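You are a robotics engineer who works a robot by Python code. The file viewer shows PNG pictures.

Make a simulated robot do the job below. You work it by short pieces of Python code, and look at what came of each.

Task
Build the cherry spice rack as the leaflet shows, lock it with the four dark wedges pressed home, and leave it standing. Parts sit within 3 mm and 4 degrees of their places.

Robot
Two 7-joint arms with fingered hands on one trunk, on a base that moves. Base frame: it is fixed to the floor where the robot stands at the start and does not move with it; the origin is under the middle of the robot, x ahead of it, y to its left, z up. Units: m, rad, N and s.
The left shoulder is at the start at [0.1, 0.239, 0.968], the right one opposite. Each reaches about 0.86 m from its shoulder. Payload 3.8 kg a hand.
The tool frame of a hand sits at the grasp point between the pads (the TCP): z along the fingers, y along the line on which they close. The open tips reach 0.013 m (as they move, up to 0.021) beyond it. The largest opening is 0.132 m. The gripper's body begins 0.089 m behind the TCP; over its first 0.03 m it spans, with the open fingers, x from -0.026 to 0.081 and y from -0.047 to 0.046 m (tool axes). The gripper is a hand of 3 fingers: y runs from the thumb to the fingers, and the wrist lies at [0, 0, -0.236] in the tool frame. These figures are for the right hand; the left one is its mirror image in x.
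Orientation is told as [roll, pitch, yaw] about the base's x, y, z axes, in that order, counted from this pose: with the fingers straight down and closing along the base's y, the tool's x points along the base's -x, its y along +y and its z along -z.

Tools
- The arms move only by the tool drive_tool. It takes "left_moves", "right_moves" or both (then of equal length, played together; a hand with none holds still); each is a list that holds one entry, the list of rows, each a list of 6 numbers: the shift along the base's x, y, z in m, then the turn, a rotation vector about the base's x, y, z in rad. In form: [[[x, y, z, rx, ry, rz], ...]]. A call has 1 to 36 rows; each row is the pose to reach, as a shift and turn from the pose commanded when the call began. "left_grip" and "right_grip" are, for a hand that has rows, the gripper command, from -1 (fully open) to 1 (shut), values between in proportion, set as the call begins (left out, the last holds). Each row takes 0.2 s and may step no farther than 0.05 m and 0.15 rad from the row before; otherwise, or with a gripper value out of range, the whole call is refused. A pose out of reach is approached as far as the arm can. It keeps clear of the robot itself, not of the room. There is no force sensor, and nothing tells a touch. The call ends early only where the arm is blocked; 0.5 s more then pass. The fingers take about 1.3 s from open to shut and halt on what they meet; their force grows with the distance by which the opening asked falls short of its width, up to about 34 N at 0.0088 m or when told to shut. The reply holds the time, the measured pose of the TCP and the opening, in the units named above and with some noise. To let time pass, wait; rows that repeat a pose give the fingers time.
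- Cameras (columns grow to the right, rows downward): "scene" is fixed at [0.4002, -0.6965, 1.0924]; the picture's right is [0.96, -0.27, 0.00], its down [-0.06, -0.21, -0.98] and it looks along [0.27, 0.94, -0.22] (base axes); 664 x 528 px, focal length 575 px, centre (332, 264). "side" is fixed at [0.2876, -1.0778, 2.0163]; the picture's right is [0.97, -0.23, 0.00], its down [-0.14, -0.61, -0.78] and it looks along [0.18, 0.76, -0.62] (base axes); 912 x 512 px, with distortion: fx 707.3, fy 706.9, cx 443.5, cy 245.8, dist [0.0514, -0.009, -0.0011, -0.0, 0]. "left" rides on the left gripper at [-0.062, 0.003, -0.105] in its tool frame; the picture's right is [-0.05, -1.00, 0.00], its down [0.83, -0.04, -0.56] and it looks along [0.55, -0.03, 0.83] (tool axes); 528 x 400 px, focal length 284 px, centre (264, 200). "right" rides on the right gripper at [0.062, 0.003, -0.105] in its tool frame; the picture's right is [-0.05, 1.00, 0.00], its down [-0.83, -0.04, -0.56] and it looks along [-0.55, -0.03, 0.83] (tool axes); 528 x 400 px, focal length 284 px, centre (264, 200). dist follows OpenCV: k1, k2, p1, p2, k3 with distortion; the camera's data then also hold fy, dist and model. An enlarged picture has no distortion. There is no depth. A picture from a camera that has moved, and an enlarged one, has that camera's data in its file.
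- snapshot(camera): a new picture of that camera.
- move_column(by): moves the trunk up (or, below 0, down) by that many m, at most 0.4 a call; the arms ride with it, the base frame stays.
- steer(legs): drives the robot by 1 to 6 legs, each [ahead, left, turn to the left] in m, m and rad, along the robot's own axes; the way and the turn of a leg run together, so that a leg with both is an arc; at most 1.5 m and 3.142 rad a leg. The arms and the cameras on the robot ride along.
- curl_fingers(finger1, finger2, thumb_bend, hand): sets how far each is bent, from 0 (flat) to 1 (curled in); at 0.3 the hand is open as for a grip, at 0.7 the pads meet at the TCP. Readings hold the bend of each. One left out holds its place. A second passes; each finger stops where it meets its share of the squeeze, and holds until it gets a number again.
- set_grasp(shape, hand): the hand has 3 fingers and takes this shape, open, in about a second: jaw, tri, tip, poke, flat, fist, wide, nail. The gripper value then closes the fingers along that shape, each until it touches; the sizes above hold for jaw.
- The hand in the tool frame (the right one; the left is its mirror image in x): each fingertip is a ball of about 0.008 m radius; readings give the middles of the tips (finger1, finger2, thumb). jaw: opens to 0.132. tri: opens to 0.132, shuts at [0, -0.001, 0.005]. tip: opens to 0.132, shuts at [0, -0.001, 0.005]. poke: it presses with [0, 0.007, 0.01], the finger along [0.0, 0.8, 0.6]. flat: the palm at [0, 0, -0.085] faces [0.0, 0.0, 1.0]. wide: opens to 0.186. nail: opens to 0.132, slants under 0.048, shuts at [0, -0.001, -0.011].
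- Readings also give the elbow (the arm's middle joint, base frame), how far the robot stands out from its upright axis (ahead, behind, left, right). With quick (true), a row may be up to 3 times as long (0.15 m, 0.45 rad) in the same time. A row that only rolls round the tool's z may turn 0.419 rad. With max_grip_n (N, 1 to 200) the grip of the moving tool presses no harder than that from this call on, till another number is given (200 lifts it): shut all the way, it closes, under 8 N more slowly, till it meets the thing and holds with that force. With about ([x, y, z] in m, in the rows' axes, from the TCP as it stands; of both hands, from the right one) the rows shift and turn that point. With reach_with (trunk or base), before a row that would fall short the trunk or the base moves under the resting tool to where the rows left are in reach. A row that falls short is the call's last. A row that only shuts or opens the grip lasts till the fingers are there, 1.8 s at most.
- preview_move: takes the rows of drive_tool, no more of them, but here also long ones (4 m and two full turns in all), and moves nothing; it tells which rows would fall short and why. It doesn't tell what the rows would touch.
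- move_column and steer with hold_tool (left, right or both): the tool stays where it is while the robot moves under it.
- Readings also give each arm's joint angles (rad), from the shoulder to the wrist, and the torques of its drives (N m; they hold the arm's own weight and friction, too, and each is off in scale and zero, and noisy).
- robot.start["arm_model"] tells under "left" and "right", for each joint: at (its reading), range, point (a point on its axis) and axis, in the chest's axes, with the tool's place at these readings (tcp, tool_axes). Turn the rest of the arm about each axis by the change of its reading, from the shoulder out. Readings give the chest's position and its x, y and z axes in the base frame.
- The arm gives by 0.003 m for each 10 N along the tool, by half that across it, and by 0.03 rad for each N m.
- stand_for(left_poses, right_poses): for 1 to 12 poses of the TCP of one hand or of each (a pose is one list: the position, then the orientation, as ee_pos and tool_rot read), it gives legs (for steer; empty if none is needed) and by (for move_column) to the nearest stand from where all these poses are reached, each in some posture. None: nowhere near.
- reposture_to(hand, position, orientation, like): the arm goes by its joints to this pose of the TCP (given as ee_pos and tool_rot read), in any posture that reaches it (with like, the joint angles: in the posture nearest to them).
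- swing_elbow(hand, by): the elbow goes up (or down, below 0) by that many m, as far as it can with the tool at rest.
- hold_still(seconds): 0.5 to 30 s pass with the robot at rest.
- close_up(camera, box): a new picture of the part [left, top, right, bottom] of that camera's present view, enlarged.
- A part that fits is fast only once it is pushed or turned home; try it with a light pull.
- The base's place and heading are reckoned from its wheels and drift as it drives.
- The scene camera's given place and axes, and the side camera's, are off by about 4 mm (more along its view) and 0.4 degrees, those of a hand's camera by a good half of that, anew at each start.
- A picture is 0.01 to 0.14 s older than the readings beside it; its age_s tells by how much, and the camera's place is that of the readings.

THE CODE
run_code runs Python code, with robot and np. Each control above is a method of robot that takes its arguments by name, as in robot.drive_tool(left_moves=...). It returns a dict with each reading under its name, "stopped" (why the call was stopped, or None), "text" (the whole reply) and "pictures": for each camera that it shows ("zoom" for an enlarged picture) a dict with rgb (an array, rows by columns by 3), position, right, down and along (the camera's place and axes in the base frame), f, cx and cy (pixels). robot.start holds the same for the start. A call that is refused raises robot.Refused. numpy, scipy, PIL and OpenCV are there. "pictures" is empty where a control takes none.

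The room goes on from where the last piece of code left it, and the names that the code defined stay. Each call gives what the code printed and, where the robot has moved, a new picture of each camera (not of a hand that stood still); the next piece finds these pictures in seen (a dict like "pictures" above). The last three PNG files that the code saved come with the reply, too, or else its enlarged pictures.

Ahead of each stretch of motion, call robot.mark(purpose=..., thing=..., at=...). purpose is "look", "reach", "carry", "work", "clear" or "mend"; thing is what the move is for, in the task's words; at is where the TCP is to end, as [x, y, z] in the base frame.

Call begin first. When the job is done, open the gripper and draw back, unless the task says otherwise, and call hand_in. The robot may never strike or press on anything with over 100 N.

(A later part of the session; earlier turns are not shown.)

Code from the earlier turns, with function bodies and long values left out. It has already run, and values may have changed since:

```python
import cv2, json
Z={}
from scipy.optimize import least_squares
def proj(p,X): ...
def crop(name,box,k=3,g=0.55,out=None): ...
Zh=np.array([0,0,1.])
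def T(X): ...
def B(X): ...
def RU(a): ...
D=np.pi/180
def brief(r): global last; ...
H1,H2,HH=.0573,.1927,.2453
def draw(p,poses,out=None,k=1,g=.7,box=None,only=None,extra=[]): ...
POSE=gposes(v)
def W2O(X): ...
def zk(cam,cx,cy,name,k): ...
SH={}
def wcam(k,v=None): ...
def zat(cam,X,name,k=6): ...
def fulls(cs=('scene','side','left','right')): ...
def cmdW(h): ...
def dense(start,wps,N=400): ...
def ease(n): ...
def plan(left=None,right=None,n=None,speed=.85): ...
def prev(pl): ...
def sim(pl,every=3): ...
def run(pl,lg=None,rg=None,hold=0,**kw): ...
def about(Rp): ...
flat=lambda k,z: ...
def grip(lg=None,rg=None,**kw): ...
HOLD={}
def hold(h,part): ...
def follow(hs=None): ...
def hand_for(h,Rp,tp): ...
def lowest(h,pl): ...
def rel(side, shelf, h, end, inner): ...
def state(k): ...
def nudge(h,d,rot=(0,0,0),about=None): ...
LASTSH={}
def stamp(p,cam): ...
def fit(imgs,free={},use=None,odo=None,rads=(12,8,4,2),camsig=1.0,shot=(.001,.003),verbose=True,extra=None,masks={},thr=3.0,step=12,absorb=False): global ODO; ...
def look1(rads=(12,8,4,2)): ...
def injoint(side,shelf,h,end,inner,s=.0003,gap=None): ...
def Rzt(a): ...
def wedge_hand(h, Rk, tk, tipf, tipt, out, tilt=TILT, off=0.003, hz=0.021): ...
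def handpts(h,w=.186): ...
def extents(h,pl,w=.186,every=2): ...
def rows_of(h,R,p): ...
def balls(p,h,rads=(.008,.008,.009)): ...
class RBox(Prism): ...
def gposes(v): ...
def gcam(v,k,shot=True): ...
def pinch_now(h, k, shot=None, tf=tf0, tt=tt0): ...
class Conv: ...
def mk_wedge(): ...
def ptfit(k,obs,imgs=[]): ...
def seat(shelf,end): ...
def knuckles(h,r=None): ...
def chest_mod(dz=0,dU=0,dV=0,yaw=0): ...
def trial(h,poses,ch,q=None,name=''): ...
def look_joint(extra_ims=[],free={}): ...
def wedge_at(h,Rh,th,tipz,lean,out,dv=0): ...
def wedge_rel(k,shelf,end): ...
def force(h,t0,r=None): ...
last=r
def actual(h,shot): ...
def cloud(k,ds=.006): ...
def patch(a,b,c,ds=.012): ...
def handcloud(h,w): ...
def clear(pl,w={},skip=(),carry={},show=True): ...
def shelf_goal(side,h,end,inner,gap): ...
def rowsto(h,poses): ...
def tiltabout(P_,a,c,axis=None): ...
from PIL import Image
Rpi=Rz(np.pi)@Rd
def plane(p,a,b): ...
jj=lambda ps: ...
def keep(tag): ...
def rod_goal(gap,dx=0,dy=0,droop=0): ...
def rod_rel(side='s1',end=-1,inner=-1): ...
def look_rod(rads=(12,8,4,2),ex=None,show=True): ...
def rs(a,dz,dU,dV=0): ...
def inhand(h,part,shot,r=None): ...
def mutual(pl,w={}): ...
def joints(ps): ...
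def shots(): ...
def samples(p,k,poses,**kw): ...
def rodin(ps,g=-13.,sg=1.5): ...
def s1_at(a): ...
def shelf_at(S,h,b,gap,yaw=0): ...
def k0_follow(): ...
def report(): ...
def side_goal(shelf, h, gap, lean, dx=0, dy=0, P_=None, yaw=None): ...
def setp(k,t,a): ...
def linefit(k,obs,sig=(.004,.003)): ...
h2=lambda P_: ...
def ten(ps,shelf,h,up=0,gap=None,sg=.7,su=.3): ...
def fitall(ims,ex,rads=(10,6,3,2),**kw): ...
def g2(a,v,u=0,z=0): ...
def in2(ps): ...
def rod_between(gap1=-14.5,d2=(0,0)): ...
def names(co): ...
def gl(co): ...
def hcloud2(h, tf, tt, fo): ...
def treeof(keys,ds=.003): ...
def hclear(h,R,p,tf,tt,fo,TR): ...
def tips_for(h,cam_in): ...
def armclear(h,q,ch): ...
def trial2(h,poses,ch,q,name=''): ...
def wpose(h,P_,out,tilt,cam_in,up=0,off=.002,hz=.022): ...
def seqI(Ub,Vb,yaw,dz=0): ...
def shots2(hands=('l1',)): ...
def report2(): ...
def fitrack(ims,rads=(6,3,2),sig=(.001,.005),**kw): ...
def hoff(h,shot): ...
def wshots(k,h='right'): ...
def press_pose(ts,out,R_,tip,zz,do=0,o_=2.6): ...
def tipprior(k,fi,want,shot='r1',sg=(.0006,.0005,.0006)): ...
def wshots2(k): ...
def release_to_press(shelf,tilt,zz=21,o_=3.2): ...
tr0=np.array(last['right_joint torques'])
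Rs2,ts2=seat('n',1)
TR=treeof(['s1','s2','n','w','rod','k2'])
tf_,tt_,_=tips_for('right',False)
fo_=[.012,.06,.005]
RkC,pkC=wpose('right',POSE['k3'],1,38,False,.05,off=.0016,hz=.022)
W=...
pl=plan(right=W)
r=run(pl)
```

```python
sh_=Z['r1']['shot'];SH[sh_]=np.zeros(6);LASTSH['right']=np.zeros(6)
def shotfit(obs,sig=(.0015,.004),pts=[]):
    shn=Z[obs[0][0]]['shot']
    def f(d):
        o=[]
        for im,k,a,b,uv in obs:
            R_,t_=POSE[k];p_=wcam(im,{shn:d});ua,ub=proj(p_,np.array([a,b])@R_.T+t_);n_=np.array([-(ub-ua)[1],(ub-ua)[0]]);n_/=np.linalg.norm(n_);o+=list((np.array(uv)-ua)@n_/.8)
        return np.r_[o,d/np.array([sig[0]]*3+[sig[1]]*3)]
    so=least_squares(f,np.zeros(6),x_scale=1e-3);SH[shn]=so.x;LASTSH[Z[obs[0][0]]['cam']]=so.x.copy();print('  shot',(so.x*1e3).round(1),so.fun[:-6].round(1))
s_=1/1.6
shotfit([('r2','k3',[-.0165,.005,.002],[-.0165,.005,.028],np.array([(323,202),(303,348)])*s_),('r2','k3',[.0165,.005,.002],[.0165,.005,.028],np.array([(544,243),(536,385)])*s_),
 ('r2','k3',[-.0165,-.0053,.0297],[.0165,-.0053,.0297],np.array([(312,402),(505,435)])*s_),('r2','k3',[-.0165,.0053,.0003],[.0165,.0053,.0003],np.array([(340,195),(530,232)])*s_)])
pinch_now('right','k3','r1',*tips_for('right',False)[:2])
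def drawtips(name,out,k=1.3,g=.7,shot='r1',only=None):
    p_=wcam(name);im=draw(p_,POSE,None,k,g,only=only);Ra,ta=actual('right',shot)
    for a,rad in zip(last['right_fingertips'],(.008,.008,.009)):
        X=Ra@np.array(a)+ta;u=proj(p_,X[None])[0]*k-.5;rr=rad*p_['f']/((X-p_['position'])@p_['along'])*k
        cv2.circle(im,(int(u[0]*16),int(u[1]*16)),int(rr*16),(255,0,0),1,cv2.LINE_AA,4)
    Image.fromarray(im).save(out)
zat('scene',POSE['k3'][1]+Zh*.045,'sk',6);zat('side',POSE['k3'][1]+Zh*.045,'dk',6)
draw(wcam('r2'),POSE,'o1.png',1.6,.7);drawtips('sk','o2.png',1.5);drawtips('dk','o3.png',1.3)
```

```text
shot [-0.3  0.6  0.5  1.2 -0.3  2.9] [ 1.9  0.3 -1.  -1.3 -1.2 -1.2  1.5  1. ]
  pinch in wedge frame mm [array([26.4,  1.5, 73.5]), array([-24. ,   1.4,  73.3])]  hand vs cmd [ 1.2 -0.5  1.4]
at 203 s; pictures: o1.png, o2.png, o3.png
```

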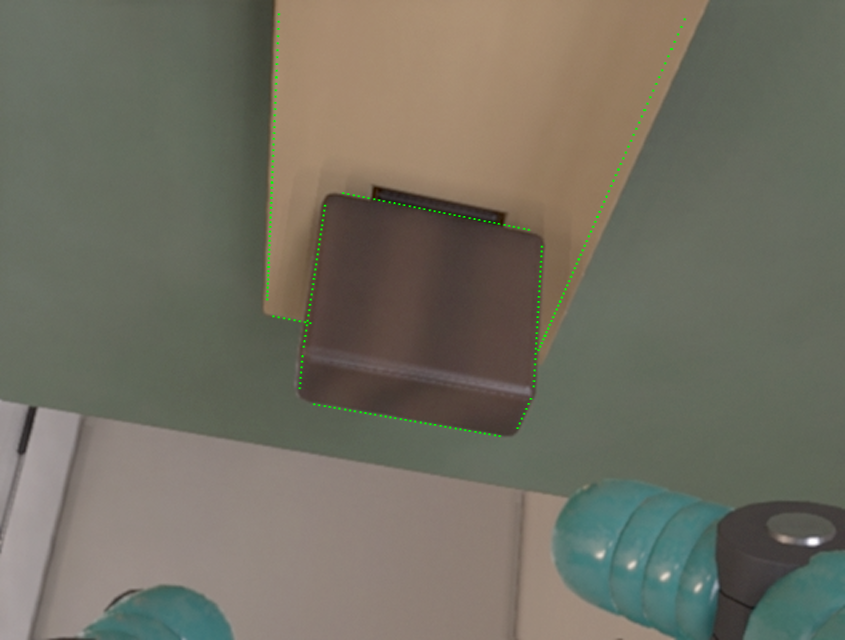

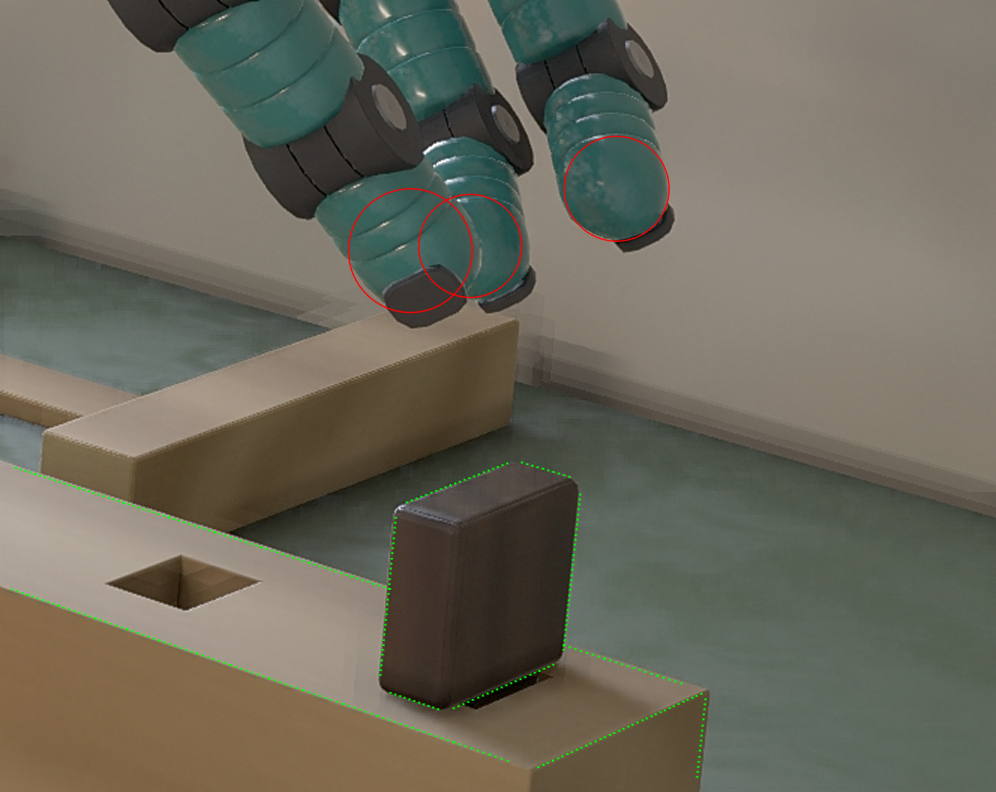

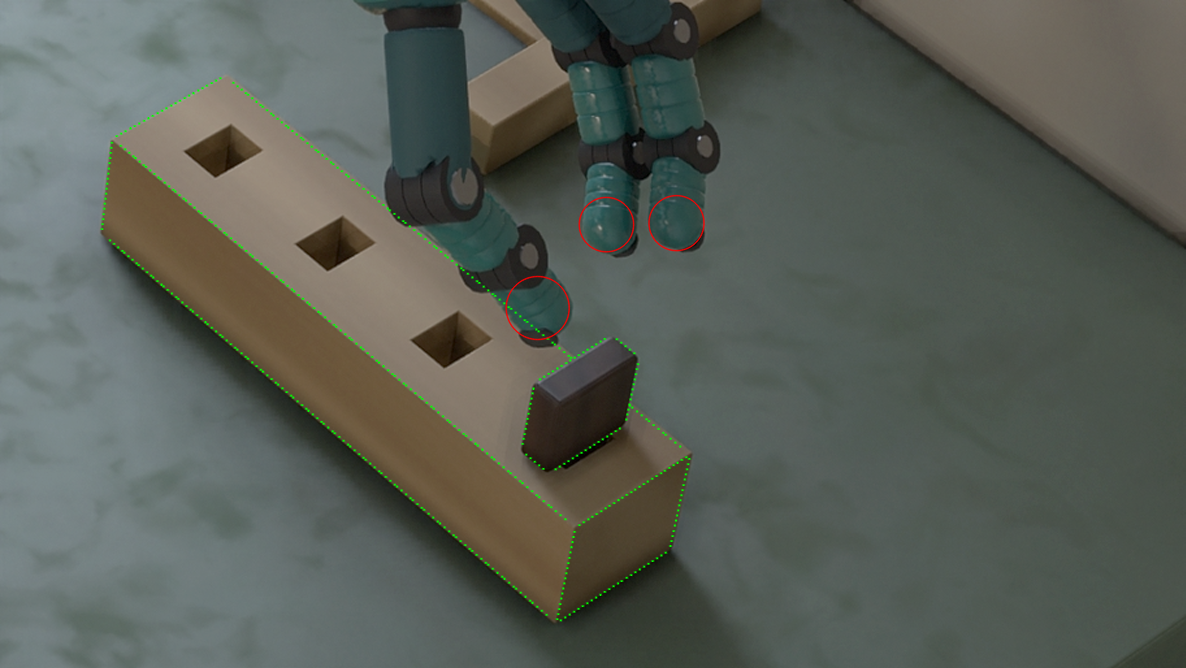

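```python
Rk_,pk_=wpose('right',POSE['k3'],1,38,False,0,off=.0016,hz=.021);do=B([.0009,-.0006,.0007])
pl=plan(right=[(Rk_,pk_-do+Zh*.025),(Rk_,pk_-do)],n=6);prev(pl)
robot.mark(purpose='reach',thing='dark wedge',at=list(map(float,pl['right'][1][-1])))
r=run(pl,rg=-.12);print(r['right_fingertips'],r['right_bend']);fulls()
ims=[zk('right',264,200,'r1',1),zat('right',POSE['k3'][1]+Zh*.015,'r2',2.2),zat('scene',POSE['k3'][1]+Zh*.02,'sk',6),zat('side',POSE['k3'][1]+Zh*.02,'dk',6)]
pinch_now('right','k3','r1',*tips_for('right',False)[:2])
draw(wcam('r2'),POSE,'o1.png',1.6,.7);drawtips('sk','o2.png',1.5);drawtips('dk','o3.png',1.3)
```

```text
6 rows: every row is in reach
t 204.2 stopped None
  l T [0.349  0.7067 0.9508] w 0.1854 q [-0.12  1.18  0.48  1.75 -1.02  1.72  0.13] elb [0.024 0.749 1.056]
  r T [ 0.8042 -0.3866  0.8132] w 0.1026 q [ 1.31  1.42 -1.97  0.99  1.46 -0.96  0.15] elb [ 0.56  -0.196  1.175]
   right lag mm [0.2 1.8 1. ] deg [ 0.34 -0.16  0.12]
[[0.0114, 0.0601, 0.0056], [-0.0121, 0.06, 0.0056], [-0.0005, -0.0617, 0.0038]] [0.39, 0.39, 0.39]
  pinch in wedge frame mm [array([24.7,  2.5, 21.9]), array([-25.7,   2.5,  21.6])]  hand vs cmd [0.4 0.3 1.5]
at 204 s; pictures: scene, right, side, o1.png, o2.png, o3.png
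```

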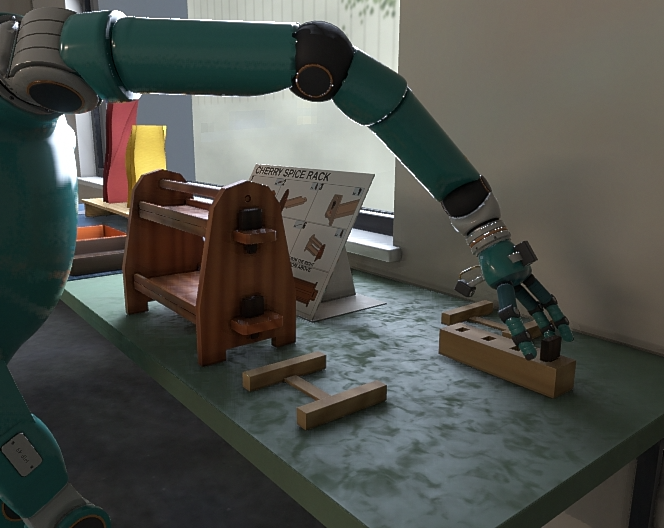

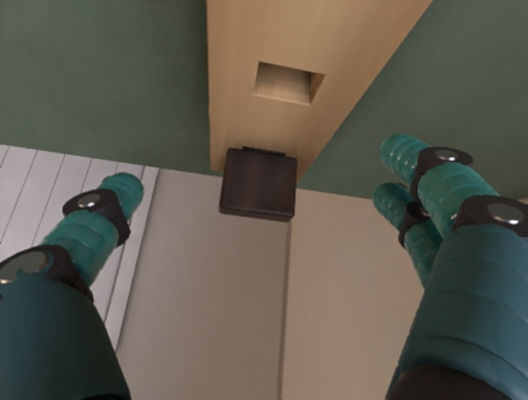

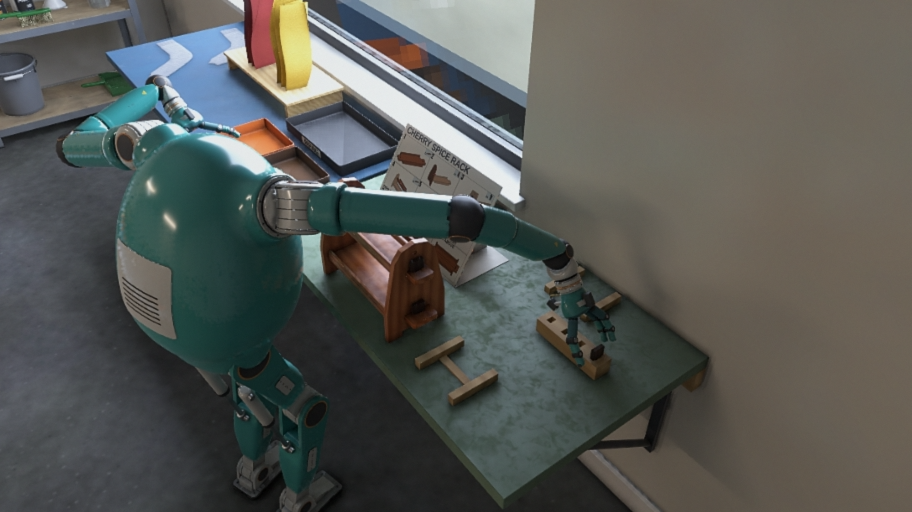

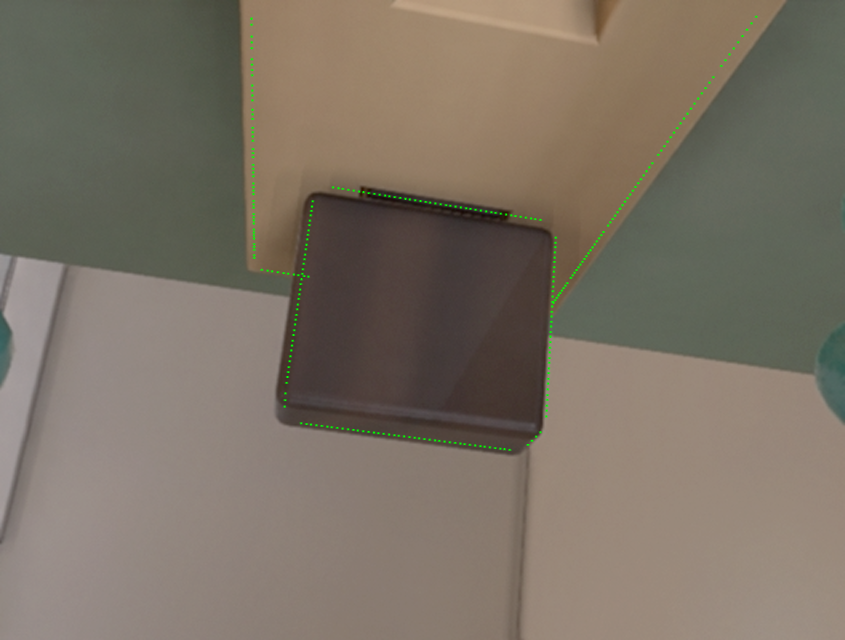

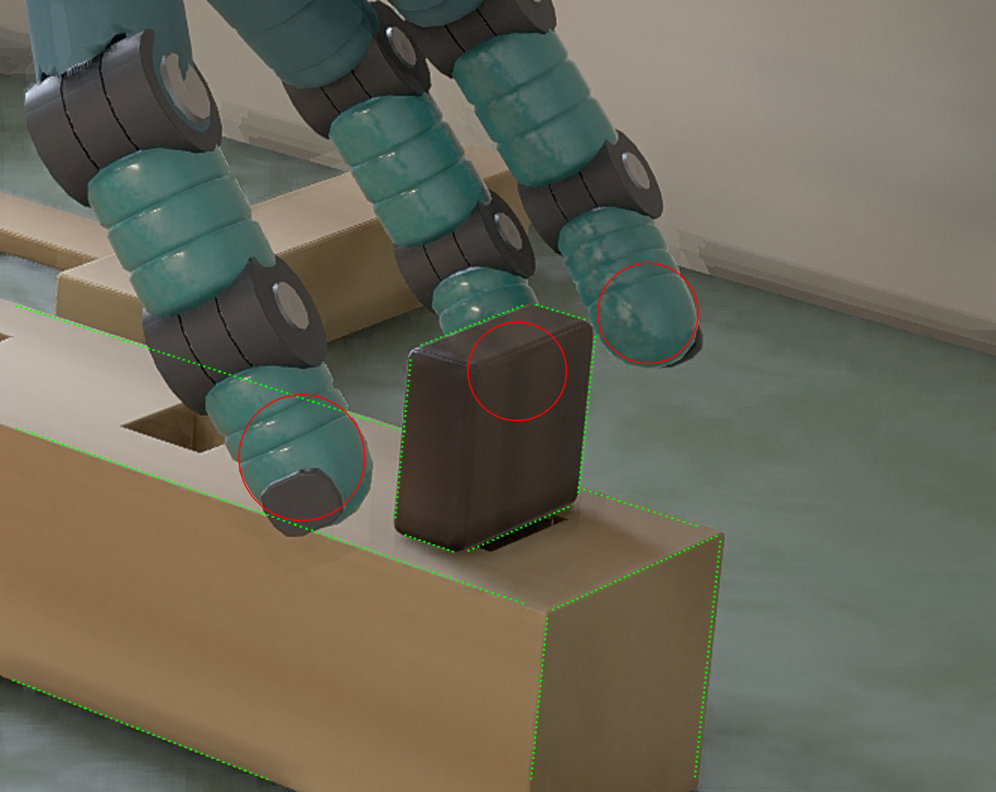

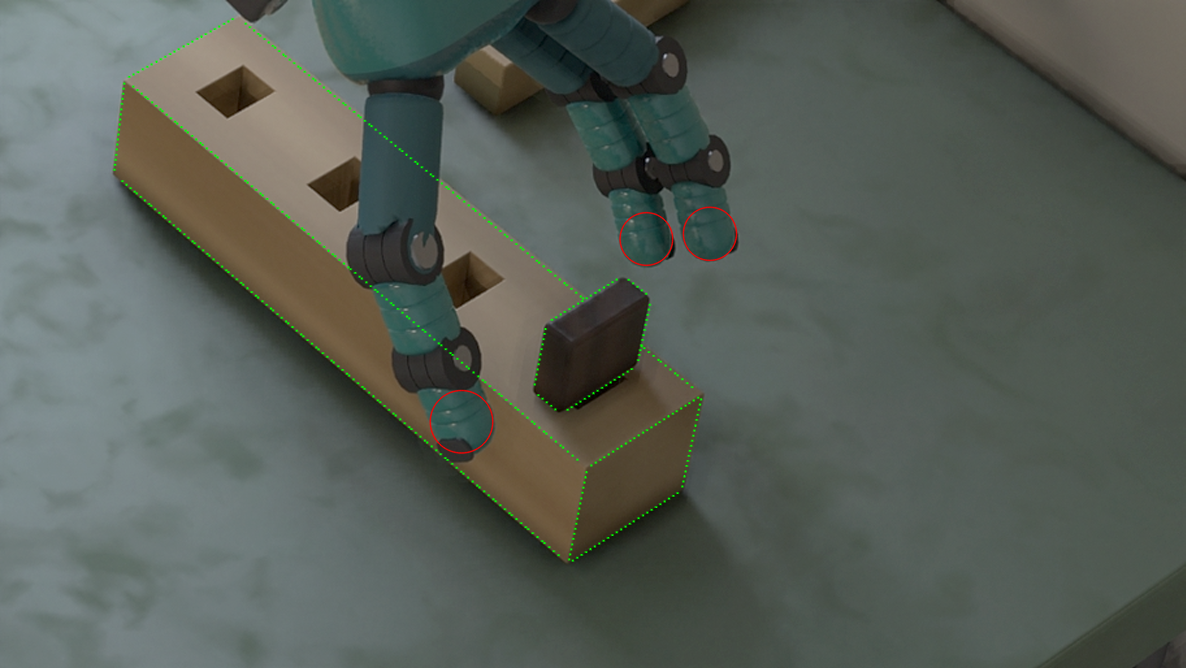

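```python
r=robot.curl_fingers(finger2=.66,thumb_bend=.615,hand='right');brief(r);print(r['right_fingertips'],r['right_bend']);fulls()
ims=[zk('right',264,200,'r1',1),zat('right',POSE['k3'][1]+Zh*.015,'r2',2.2),zat('scene',POSE['k3'][1]+Zh*.02,'sk',6),zat('side',POSE['k3'][1]+Zh*.02,'dk',6)]
fit(['sk','dk'],{'k3':(.002,.05)},use=['k3','blk'],rads=(8,4,2));state('k3')
fit(['r1','r2'],{},use=['k3'],rads=(6,3,2),shot=(.001,.003));inhand('right','k3','r1')
draw(wcam('r2'),POSE,'o1.png',1.6,.7);drawtips('sk','o2.png',1.5);drawtips('dk','o3.png',1.3)
```

```text
t 205.5 stopped None
  l T [0.3491 0.7069 0.9507] w 0.1854 q [-0.12  1.18  0.48  1.75 -1.02  1.72  0.13] elb [0.024 0.749 1.056]
  r T [ 0.8054 -0.3879  0.8141] w 0.0723 q [ 1.31  1.42 -1.97  0.99  1.46 -0.96  0.15] elb [ 0.556 -0.198  1.176]
[[0.0114, 0.0601, 0.0056], [-0.0123, 0.0175, 0.0068], [0.0006, -0.0269, 0.0048]] [0.39, 0.63, 0.6]
  k3 moved [-1.3  -0.59  0.69] [ 2.   -2.09  0.52] sd [0.6 0.3 0.3] [0.61 0.72 0.68]
  in/found/all sk:k3 20/26/34 sk:blk 42/49/64 dk:k3 10/14/18 dk:blk 51/57/73
  cam {'scene': [0.1, -0.1, -0.0, -0.0, 0.1, 0.1], 'side': [0.0, -0.0, 0.0, 0.1, 0.2, 0.1]}
   k3 [ 0.7972 -0.4084  0.7928] [ 2.35 -2.1   0.86]
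  in/found/all r1:k3 11/13/20 r2:k3 25/34/42
  cam {'right': [0.3, 1.3, 0.4, -1.7, 0.3, 0.7]}
  tips in k3 [array([56.8, 27.4,  1.7]), array([21.6,  0.9, 22.6]), array([-24.6,   3.4,  23.6])] hand z in part [-0.009 -0.641 -0.768] hand x [-0.253  0.744 -0.618]
at 205 s; pictures: scene, right, side, o1.png, o2.png, o3.png
```

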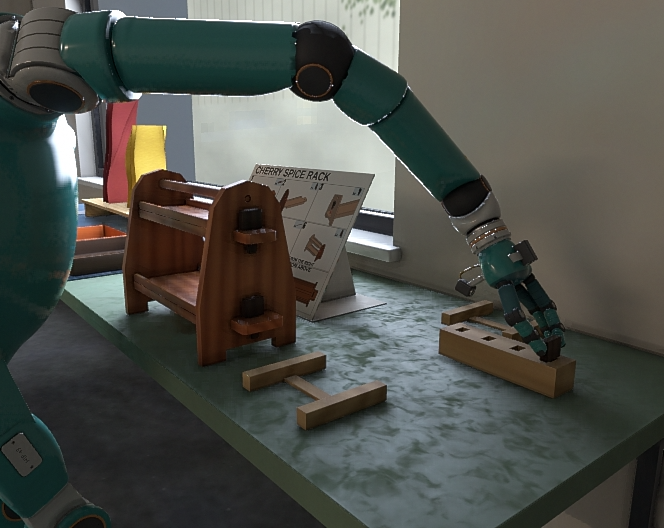

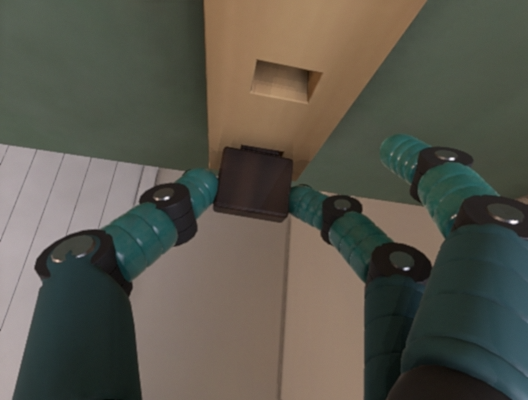

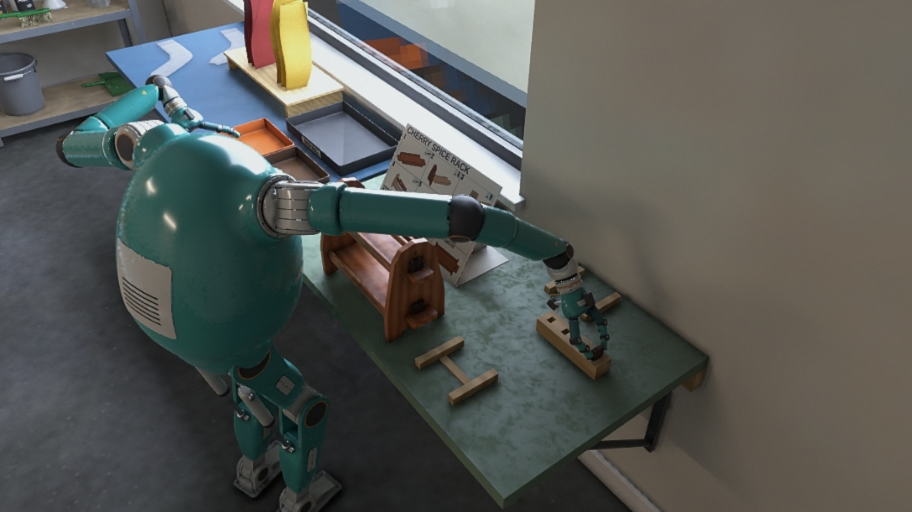

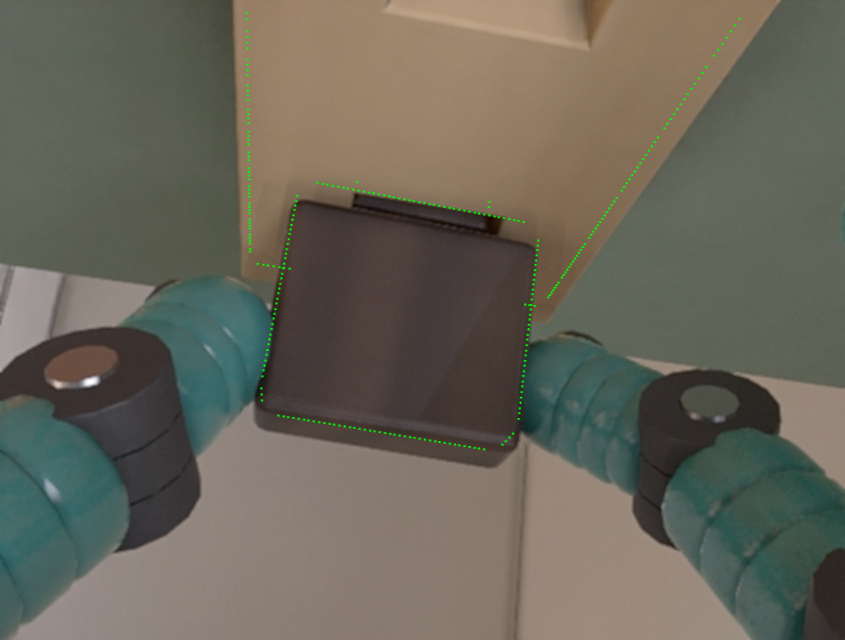

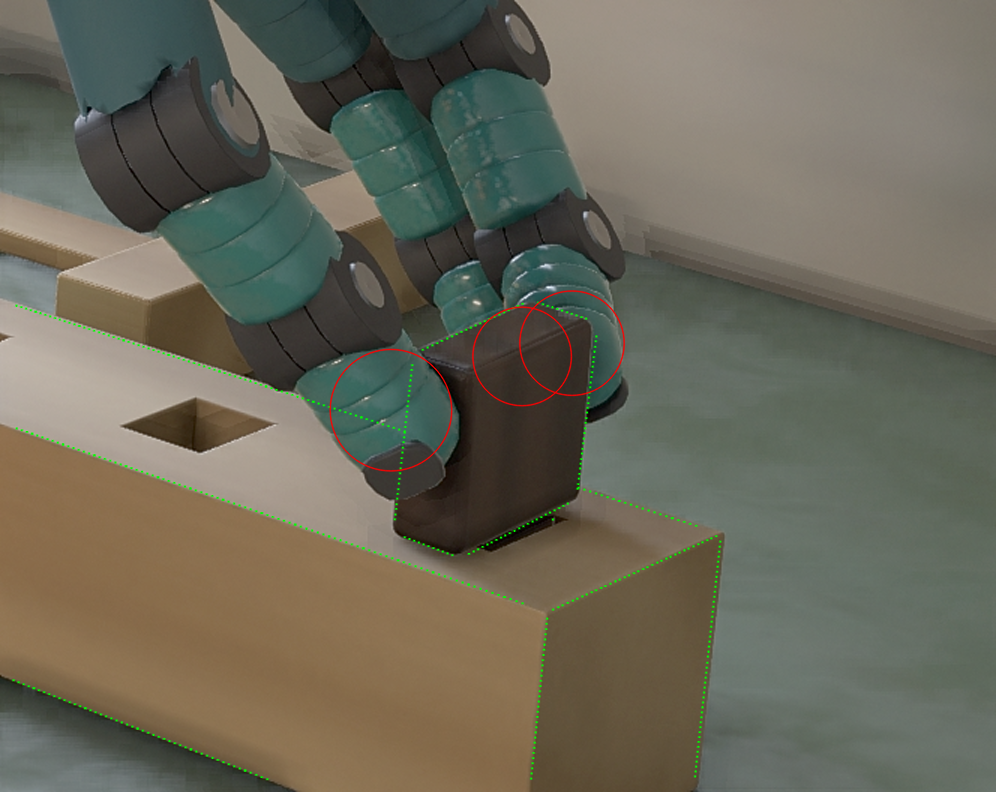

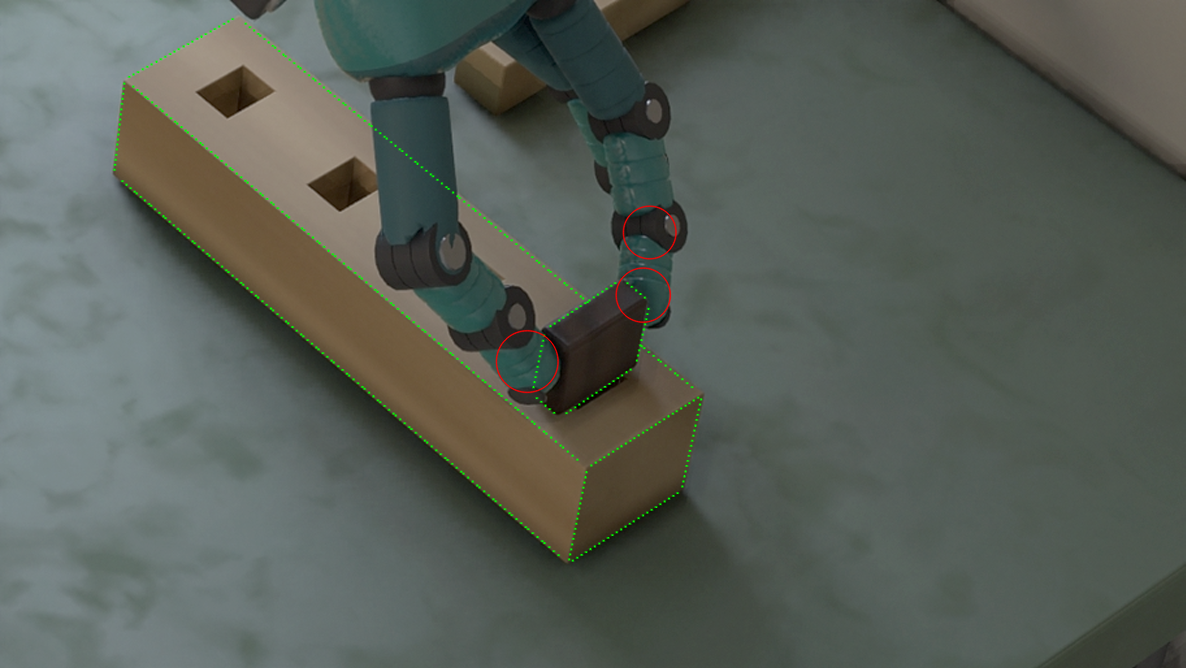

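```python
s_=1/1.6
shotfit([('r2','k3',[-.0165,.005,.002],[-.0165,.005,.028],np.array([(293,210),(258,400)])*s_),('r2','k3',[.0165,.005,.002],[.0165,.005,.028],np.array([(537,255),(520,430)])*s_),
 ('r2','k3',[-.0165,-.0053,.0299],[.0165,-.0053,.0299],np.array([(270,431),(490,465)])*s_),('r2','k3',[-.0165,.0053,.0001],[.0165,.0053,.0001],np.array([(310,201),(525,241)])*s_)])
inhand('right','k3','r1')
Ra,ta=actual('right','r1');Rp_,tp_=POSE['k3'];INH=(Ra.T@Rp_,Ra.T@(tp_-ta));HOLD['right']=('k3',)+INH
Rc,pc=cmdW('right');Rs2,ts2=seat('w',1);Wg=wedge_at('right',Rs2,ts2,10,4,1,dv=9);print(T(Wg[1]))
W1=[(Rc,pc+B([.001,0,.012])),(Rc,pc+B([.0015,0,.052])),(RU(12*D)@Rc,B([.75,-.25,.99])),(RU(22*D)@Rc,B([.675,.05,1.09])),(RU(20*D)@Rc,B([.64,.3,1.07]))]
W2=[(RU(14*D)@Wg[0],B([.59,.385,.99])),(Wg[0],B([.545,.355,.9])),Wg]
pl=plan(right=W1+W2);ok=prev(pl);clear(pl,{'right':.05});sim(pl)
```

```text
shot [ 0.6 -0.7  0.1  0.6  0.8  3.5] [ 1.7  1.  -0.7 -2.  -0.9 -1.9  1.5  1.6]
  tips in k3 [array([56.8, 28.4, -0.3]), array([21.5,  1.9, 20.5]), array([-24.7,   4.4,  21.5])] hand z in part [-0.008 -0.639 -0.769] hand x [-0.251  0.746 -0.617]
[0.5417 0.3087 0.8795]
29 rows: every row is in reach
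   r hand 9bl 38bl 78 108 131 152 164 152 147 137 116 101 96 100 116 122 119 115 90 67 55 53 65 64 49 36n 31n 25s2 11s2
   r arm 135 147 161 173 180 185 188 190 190 190 189 189 188 188 188 189 190 192 195 199 202 204 206 185 153 123 96 85 80
   r k3 3bl 8bl 46 75 98 118 137 157 174 145 120 104 98 107 106 101 97 93 77 60 54 58 65 60 52 39n 29w 13w 9w
   end q [ 1.94  0.13 -1.87  1.33  2.02 -1.75  1.51] elb [0.57 0.22 1.2 ] err 0.0000
   r 0 [ 1.31  1.46 -1.91  1.02  1.42 -1.    0.15] elb [ 0.55 -0.2   1.18] err 0.0000
   r 3 [ 1.47  1.69 -1.74  1.31  1.37 -1.26  0.11] elb [ 0.51 -0.24  1.24] err 0.0000
   r 6 [ 1.59  1.82 -1.59  1.66  1.42 -1.52  0.27] elb [ 0.48 -0.25  1.26] err 0.0000
   r 9 [ 1.71  1.78 -1.46  1.89  1.55 -1.75  0.51] elb [ 0.49 -0.24  1.27] err 0.0000
   r 12 [ 1.87  1.61 -1.41  1.99  1.74 -1.86  0.81] elb [ 0.53 -0.2   1.29] err 0.0000
   r 15 [ 2.02  1.32 -1.47  1.96  1.89 -1.82  1.11] elb [ 0.58 -0.12  1.31] err 0.0000
   r 18 [ 2.12  0.94 -1.55  1.75  1.96 -1.76  1.26] elb [ 0.61 -0.    1.33] err 0.0000
   r 21 [ 2.16  0.53 -1.61  1.42  2.02 -1.76  1.32] elb [0.6  0.13 1.32] err 0.0000
   r 24 [ 2.07  0.11 -1.74  1.08  2.04 -1.83  1.34] elb [0.56 0.24 1.24] err 0.0000
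   r 27 [ 1.95  0.09 -1.86  1.26  2.03 -1.78  1.49] elb [0.57 0.23 1.2 ] err 0.0000
   r 28 [ 1.94  0.13 -1.87  1.33  2.02 -1.75  1.51] elb [0.57 0.22 1.2 ] err 0.0000
at 205 s; pictures: scene, side
```

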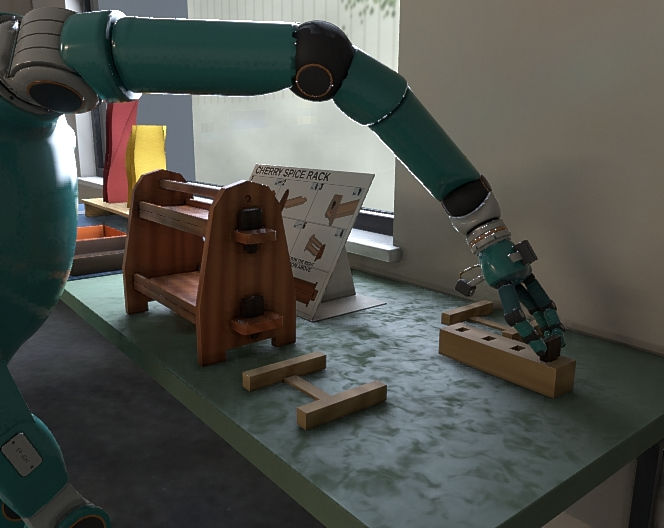

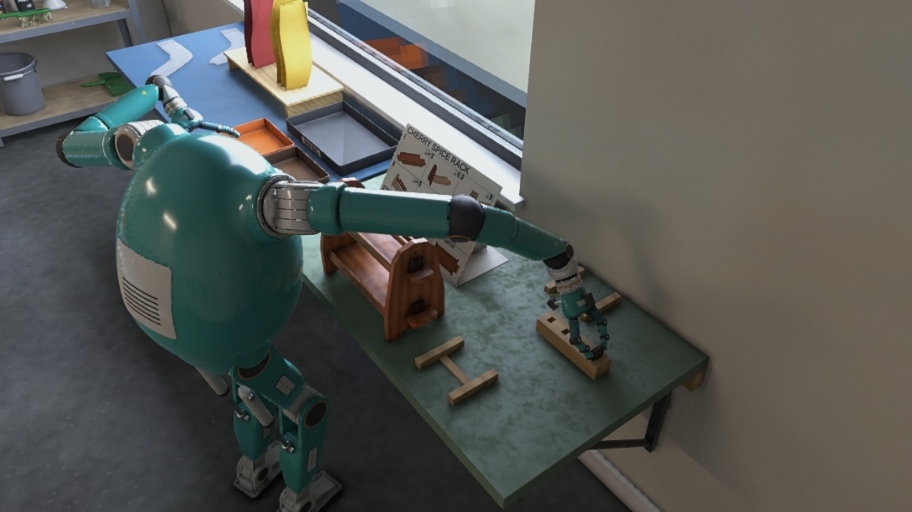

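```python
pl=plan(right=W1);ok=prev(pl)
robot.mark(purpose='carry',thing='dark wedge, to the lower left tenon',at=list(map(float,W2O(Wg[1]))))
r=run(pl);print(r['right_fingertips'],r['right_bend']);follow();fulls()
c_=POSE['k3'][1];ims=[zk('right',264,200,'r1',1),zat('right',c_-Zh*.005,'r2',2.2),zat('scene',c_,'sk',6),zat('left',POSE['s2'][1]+Zh*.14,'l2',2),zat('left',c_,'l3',6)]
draw(wcam('r2'),POSE,'o1.png',1.6,.7);drawtips('sk','o2.png',1.5);drawtips('l3','o3.png',1.5)
```

```text
22 rows: every row is in reach
t 210.5 stopped None
  l T [0.3491 0.7067 0.9509] w 0.1854 q [-0.12  1.18  0.49  1.76 -1.02  1.72  0.13] elb [0.026 0.752 1.053]
  r T [0.6395 0.3085 1.0724] w 0.0694 q [ 2.16  0.68 -1.57  1.54  2.   -1.75  1.31] elb [0.605 0.083 1.322]
   right lag mm [1.4 0.7 2.5] deg [ 0.15  0.14 -0.16]
[[0.0114, 0.0601, 0.0056], [-0.0116, 0.0198, 0.0077], [0.0006, -0.0241, 0.0041]] [0.39, 0.62, 0.61]
at 210 s; pictures: scene, right, side, o1.png, o2.png, o3.png
```

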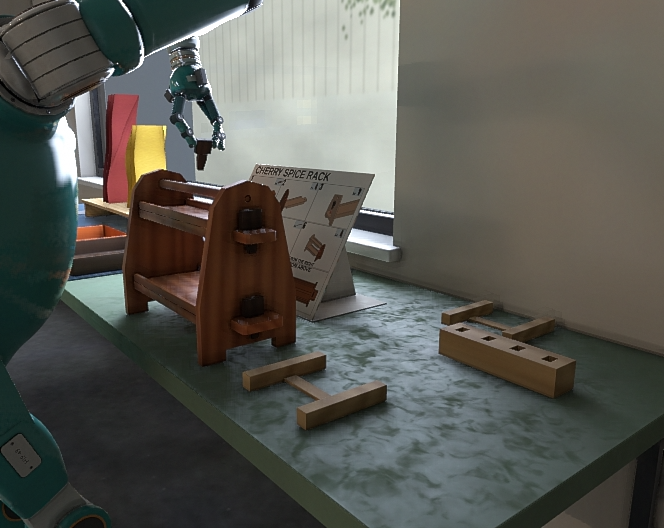

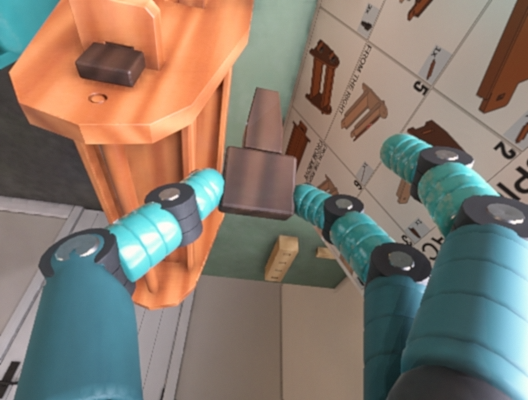

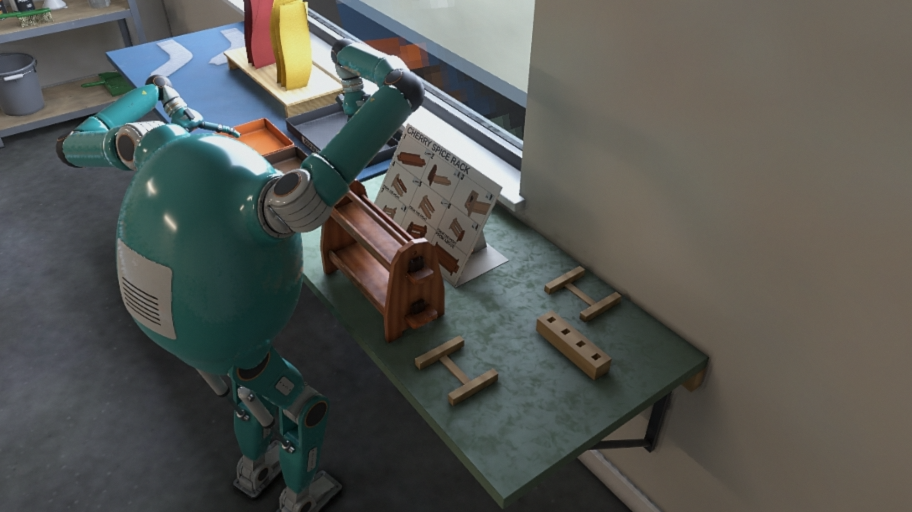

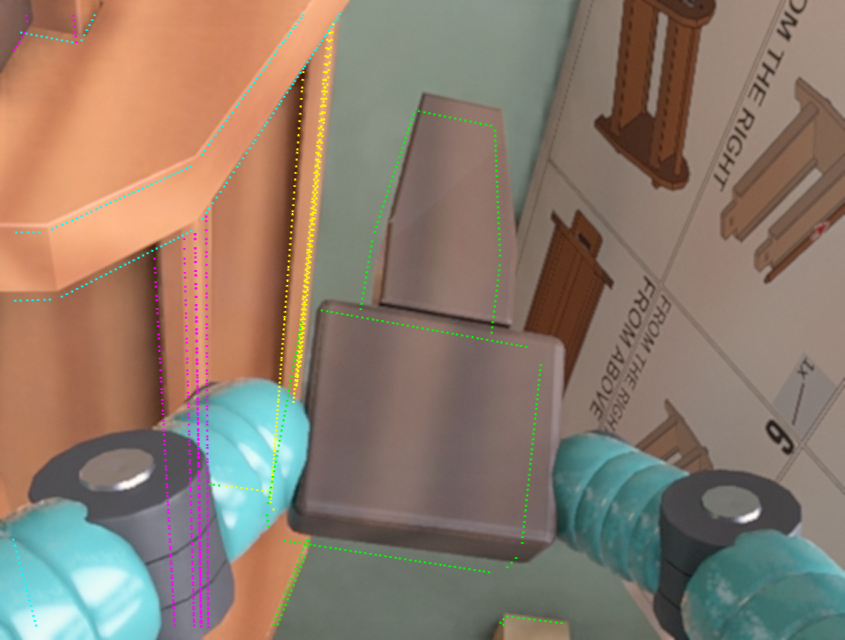

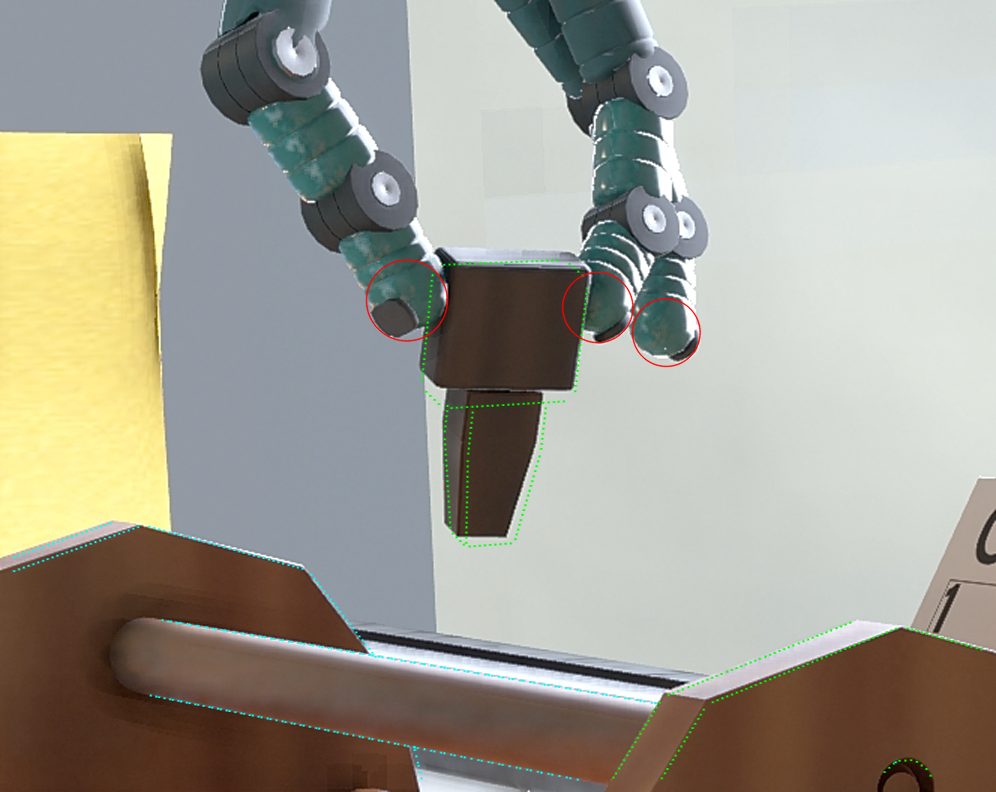

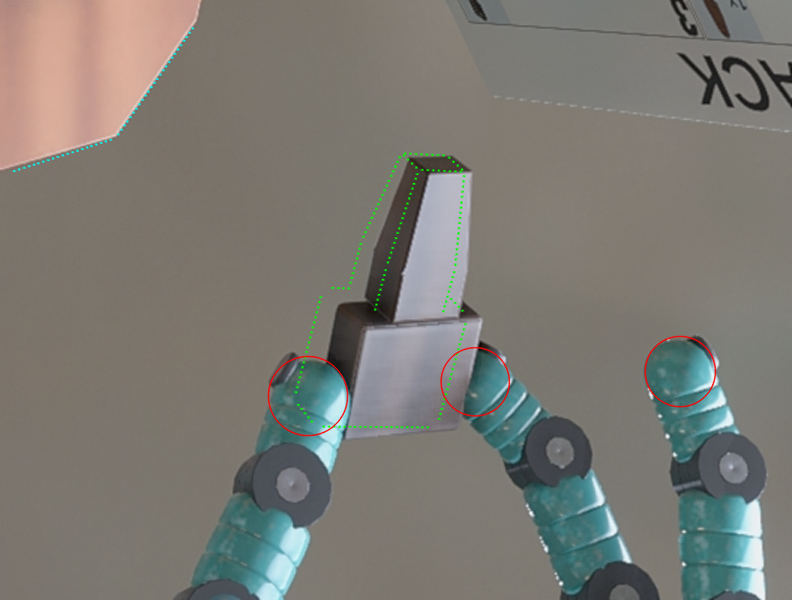

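```python
fit(['r1','l2'],{},use=['s2','n','w','s1','k2','rod'],rads=(8,4,2),shot=(.002,.004))
ptfit('k3',[('r2',[-.006,.004,-.035],np.array([424,94])/1.6),('r2',[.006,.004,-.035],np.array([501,110])/1.6),('r2',[-.009,.006,-.0117],np.array([391,217])/1.6),
  ('r2',[-.0161,.0056,.0004],np.array([323,301])/1.6),('r2',[.0161,.0056,.0004],np.array([563,340])/1.6),
  ('sk',[-.006,-.004,-.035],np.array([457,537])/1.5),('sk',[.006,-.004,-.035],np.array([506,536])/1.5),('sk',[-.006,.004,-.035],np.array([445,522])/1.5),('sk',[.0161,-.0056,.0004],np.array([573,388])/1.5),('sk',[.0161,-.0056,.0296],np.array([588,268])/1.5),
  ('l3',[-.006,.004,-.035],np.array([430,175])/1.5),('l3',[.006,.004,-.035],np.array([471,171])/1.5),('l3',[-.0161,.0056,.0296],np.array([345,438])/1.5),('l3',[.0161,.0056,.0004],np.array([481,318])/1.5)])
fit(['r1','r2','sk','l2','l3'],{'k3':(.002,.03)},use=['k3','s2','n','w','s1','k2'],rads=(4,2,1.5),shot=(.002,.004),thr=2.);state('k3');inhand('right','k3','r1')
Ra,ta=actual('right','r1');Rp_,tp_=POSE['k3'];INH=(Ra.T@Rp_,Ra.T@(tp_-ta));HOLD['right']=('k3',)+INH
draw(wcam('r2'),POSE,'o1.png',1.6,.7);drawtips('sk','o2.png',1.5);drawtips('l3','o3.png',1.5)
Rs2,ts2=seat('w',1);Wg=wedge_at('right',Rs2,ts2,9,4,1,dv=8);print(T(Wg[1]))
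W2=[(RU(12*D)@Wg[0],B([.595,.38,1.0])),(Wg[0],B([.547,.355,.905])),Wg]
pl=plan(right=W2,n=10);ok=prev(pl);clear(pl,{'right':.05})
tips=last['right_fingertips']
for z_,l_,d_ in[(9,4,8),(3,4,0),(-10,4,0),(-21,4,0)]:
    Rq,pq=wedge_at('right',Rs2,ts2,z_,l_,1,dv=d_);print(hclear('right',Rq,pq,tips[1],tips[2],tips[0],TR))
```

```text
in/found/all r1:s2 45/48/56 r1:n 36/55/101 r1:w 12/13/14 r1:s1 13/18/27 r1:k2 9/11/11 r1:rod 4/7/22 l2:s2 79/80/85 l2:n 13/17/20 l2:w 23/23/26 l2:s1 19/31/32 l2:k2 12/12/12 l2:rod 4/4/5
  cam {'right': [1.0, 0.8, 0.7, 1.6, -3.0, -1.3], 'left[': [0.3, -0.4, -0.6, 0.2, -0.4, -0.3]}
  ptfit [1.7 2.9 2.3] [-1.9  4.2 -3.5] rms 2.32
  k3 moved [ 0.17  0.02 -0.06] [ 0.22 -0.24  0.57] sd [0.1 0.2 0.1] [0.24 0.19 0.37]
  in/found/all r1:k3 28/32/33 r1:s2 43/48/56 r1:n 37/56/101 r1:w 14/16/23 r1:s1 15/18/27 r1:k2 9/10/11 r2:k3 62/66/74 r2:s2 38/40/41 r2:n 5/12/56 r2:w 18/19/27 r2:s1 4/9/11 sk:k3 39/46/48 sk:s2 24/28/29 sk:s1 17/26/39 l2:k3 13/14/15 l2:s2 79/80/85 l2:n 13/18/20 l2:w 24/24/26 l2:s1 21/32/32 l2:k2 12/12/12 l3:k3 29/45/45 l3:s2 10/12/12
  cam {'right': [1.3, 0.9, 0.7, 1.1, -5.0, 1.4], 'scene': [-0.1, -0.2, 0.2, -0.4, 0.7, -0.1], 'left[': [-0.2, -0.3, -1.5, 0.1, 0.4, 1.5]}
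   k3 [0.6411 0.2996 1.0482] [20.33  1.52 -3.21]
  tips in k3 [array([54.3, 28.8,  3. ]), array([22. , -0. , 19.9]), array([-23.7,   0.1,  20.4])] hand z in part [ 0.069 -0.611 -0.788] hand x [-0.272  0.749 -0.605]
[0.5395 0.3039 0.8789]
10 rows: every row is in reach
   r hand 52 52 63 65 49 36n 28n 26n 16s2 4s2
   r arm 202 204 206 193 168 144 120 100 89 82
   r k3 57 63 70 64 54 45 34n 23w 12w 8w
   end q [ 1.99  0.16 -1.88  1.45  1.98 -1.7   1.55] elb [0.57 0.22 1.21] err 0.0000
cam:79n f:13s2 ftip:10s2 o:40s2 otip:38s2 palm:31n t:12s2 ttip:10s2
cam:73n f:5s2 ftip:2s2 o:32s2 otip:30s2 palm:22n t:3s2 ttip:2s2
cam:79n f:5s2 ftip:2s2 o:26w otip:24w palm:21n t:4s2 ttip:2s2
cam:84n f:5s2 ftip:2s2 o:18w otip:16w palm:18n t:3s2 ttip:2s2
at 210 s; pictures: scene, side, o1.png, o2.png, o3.png
```

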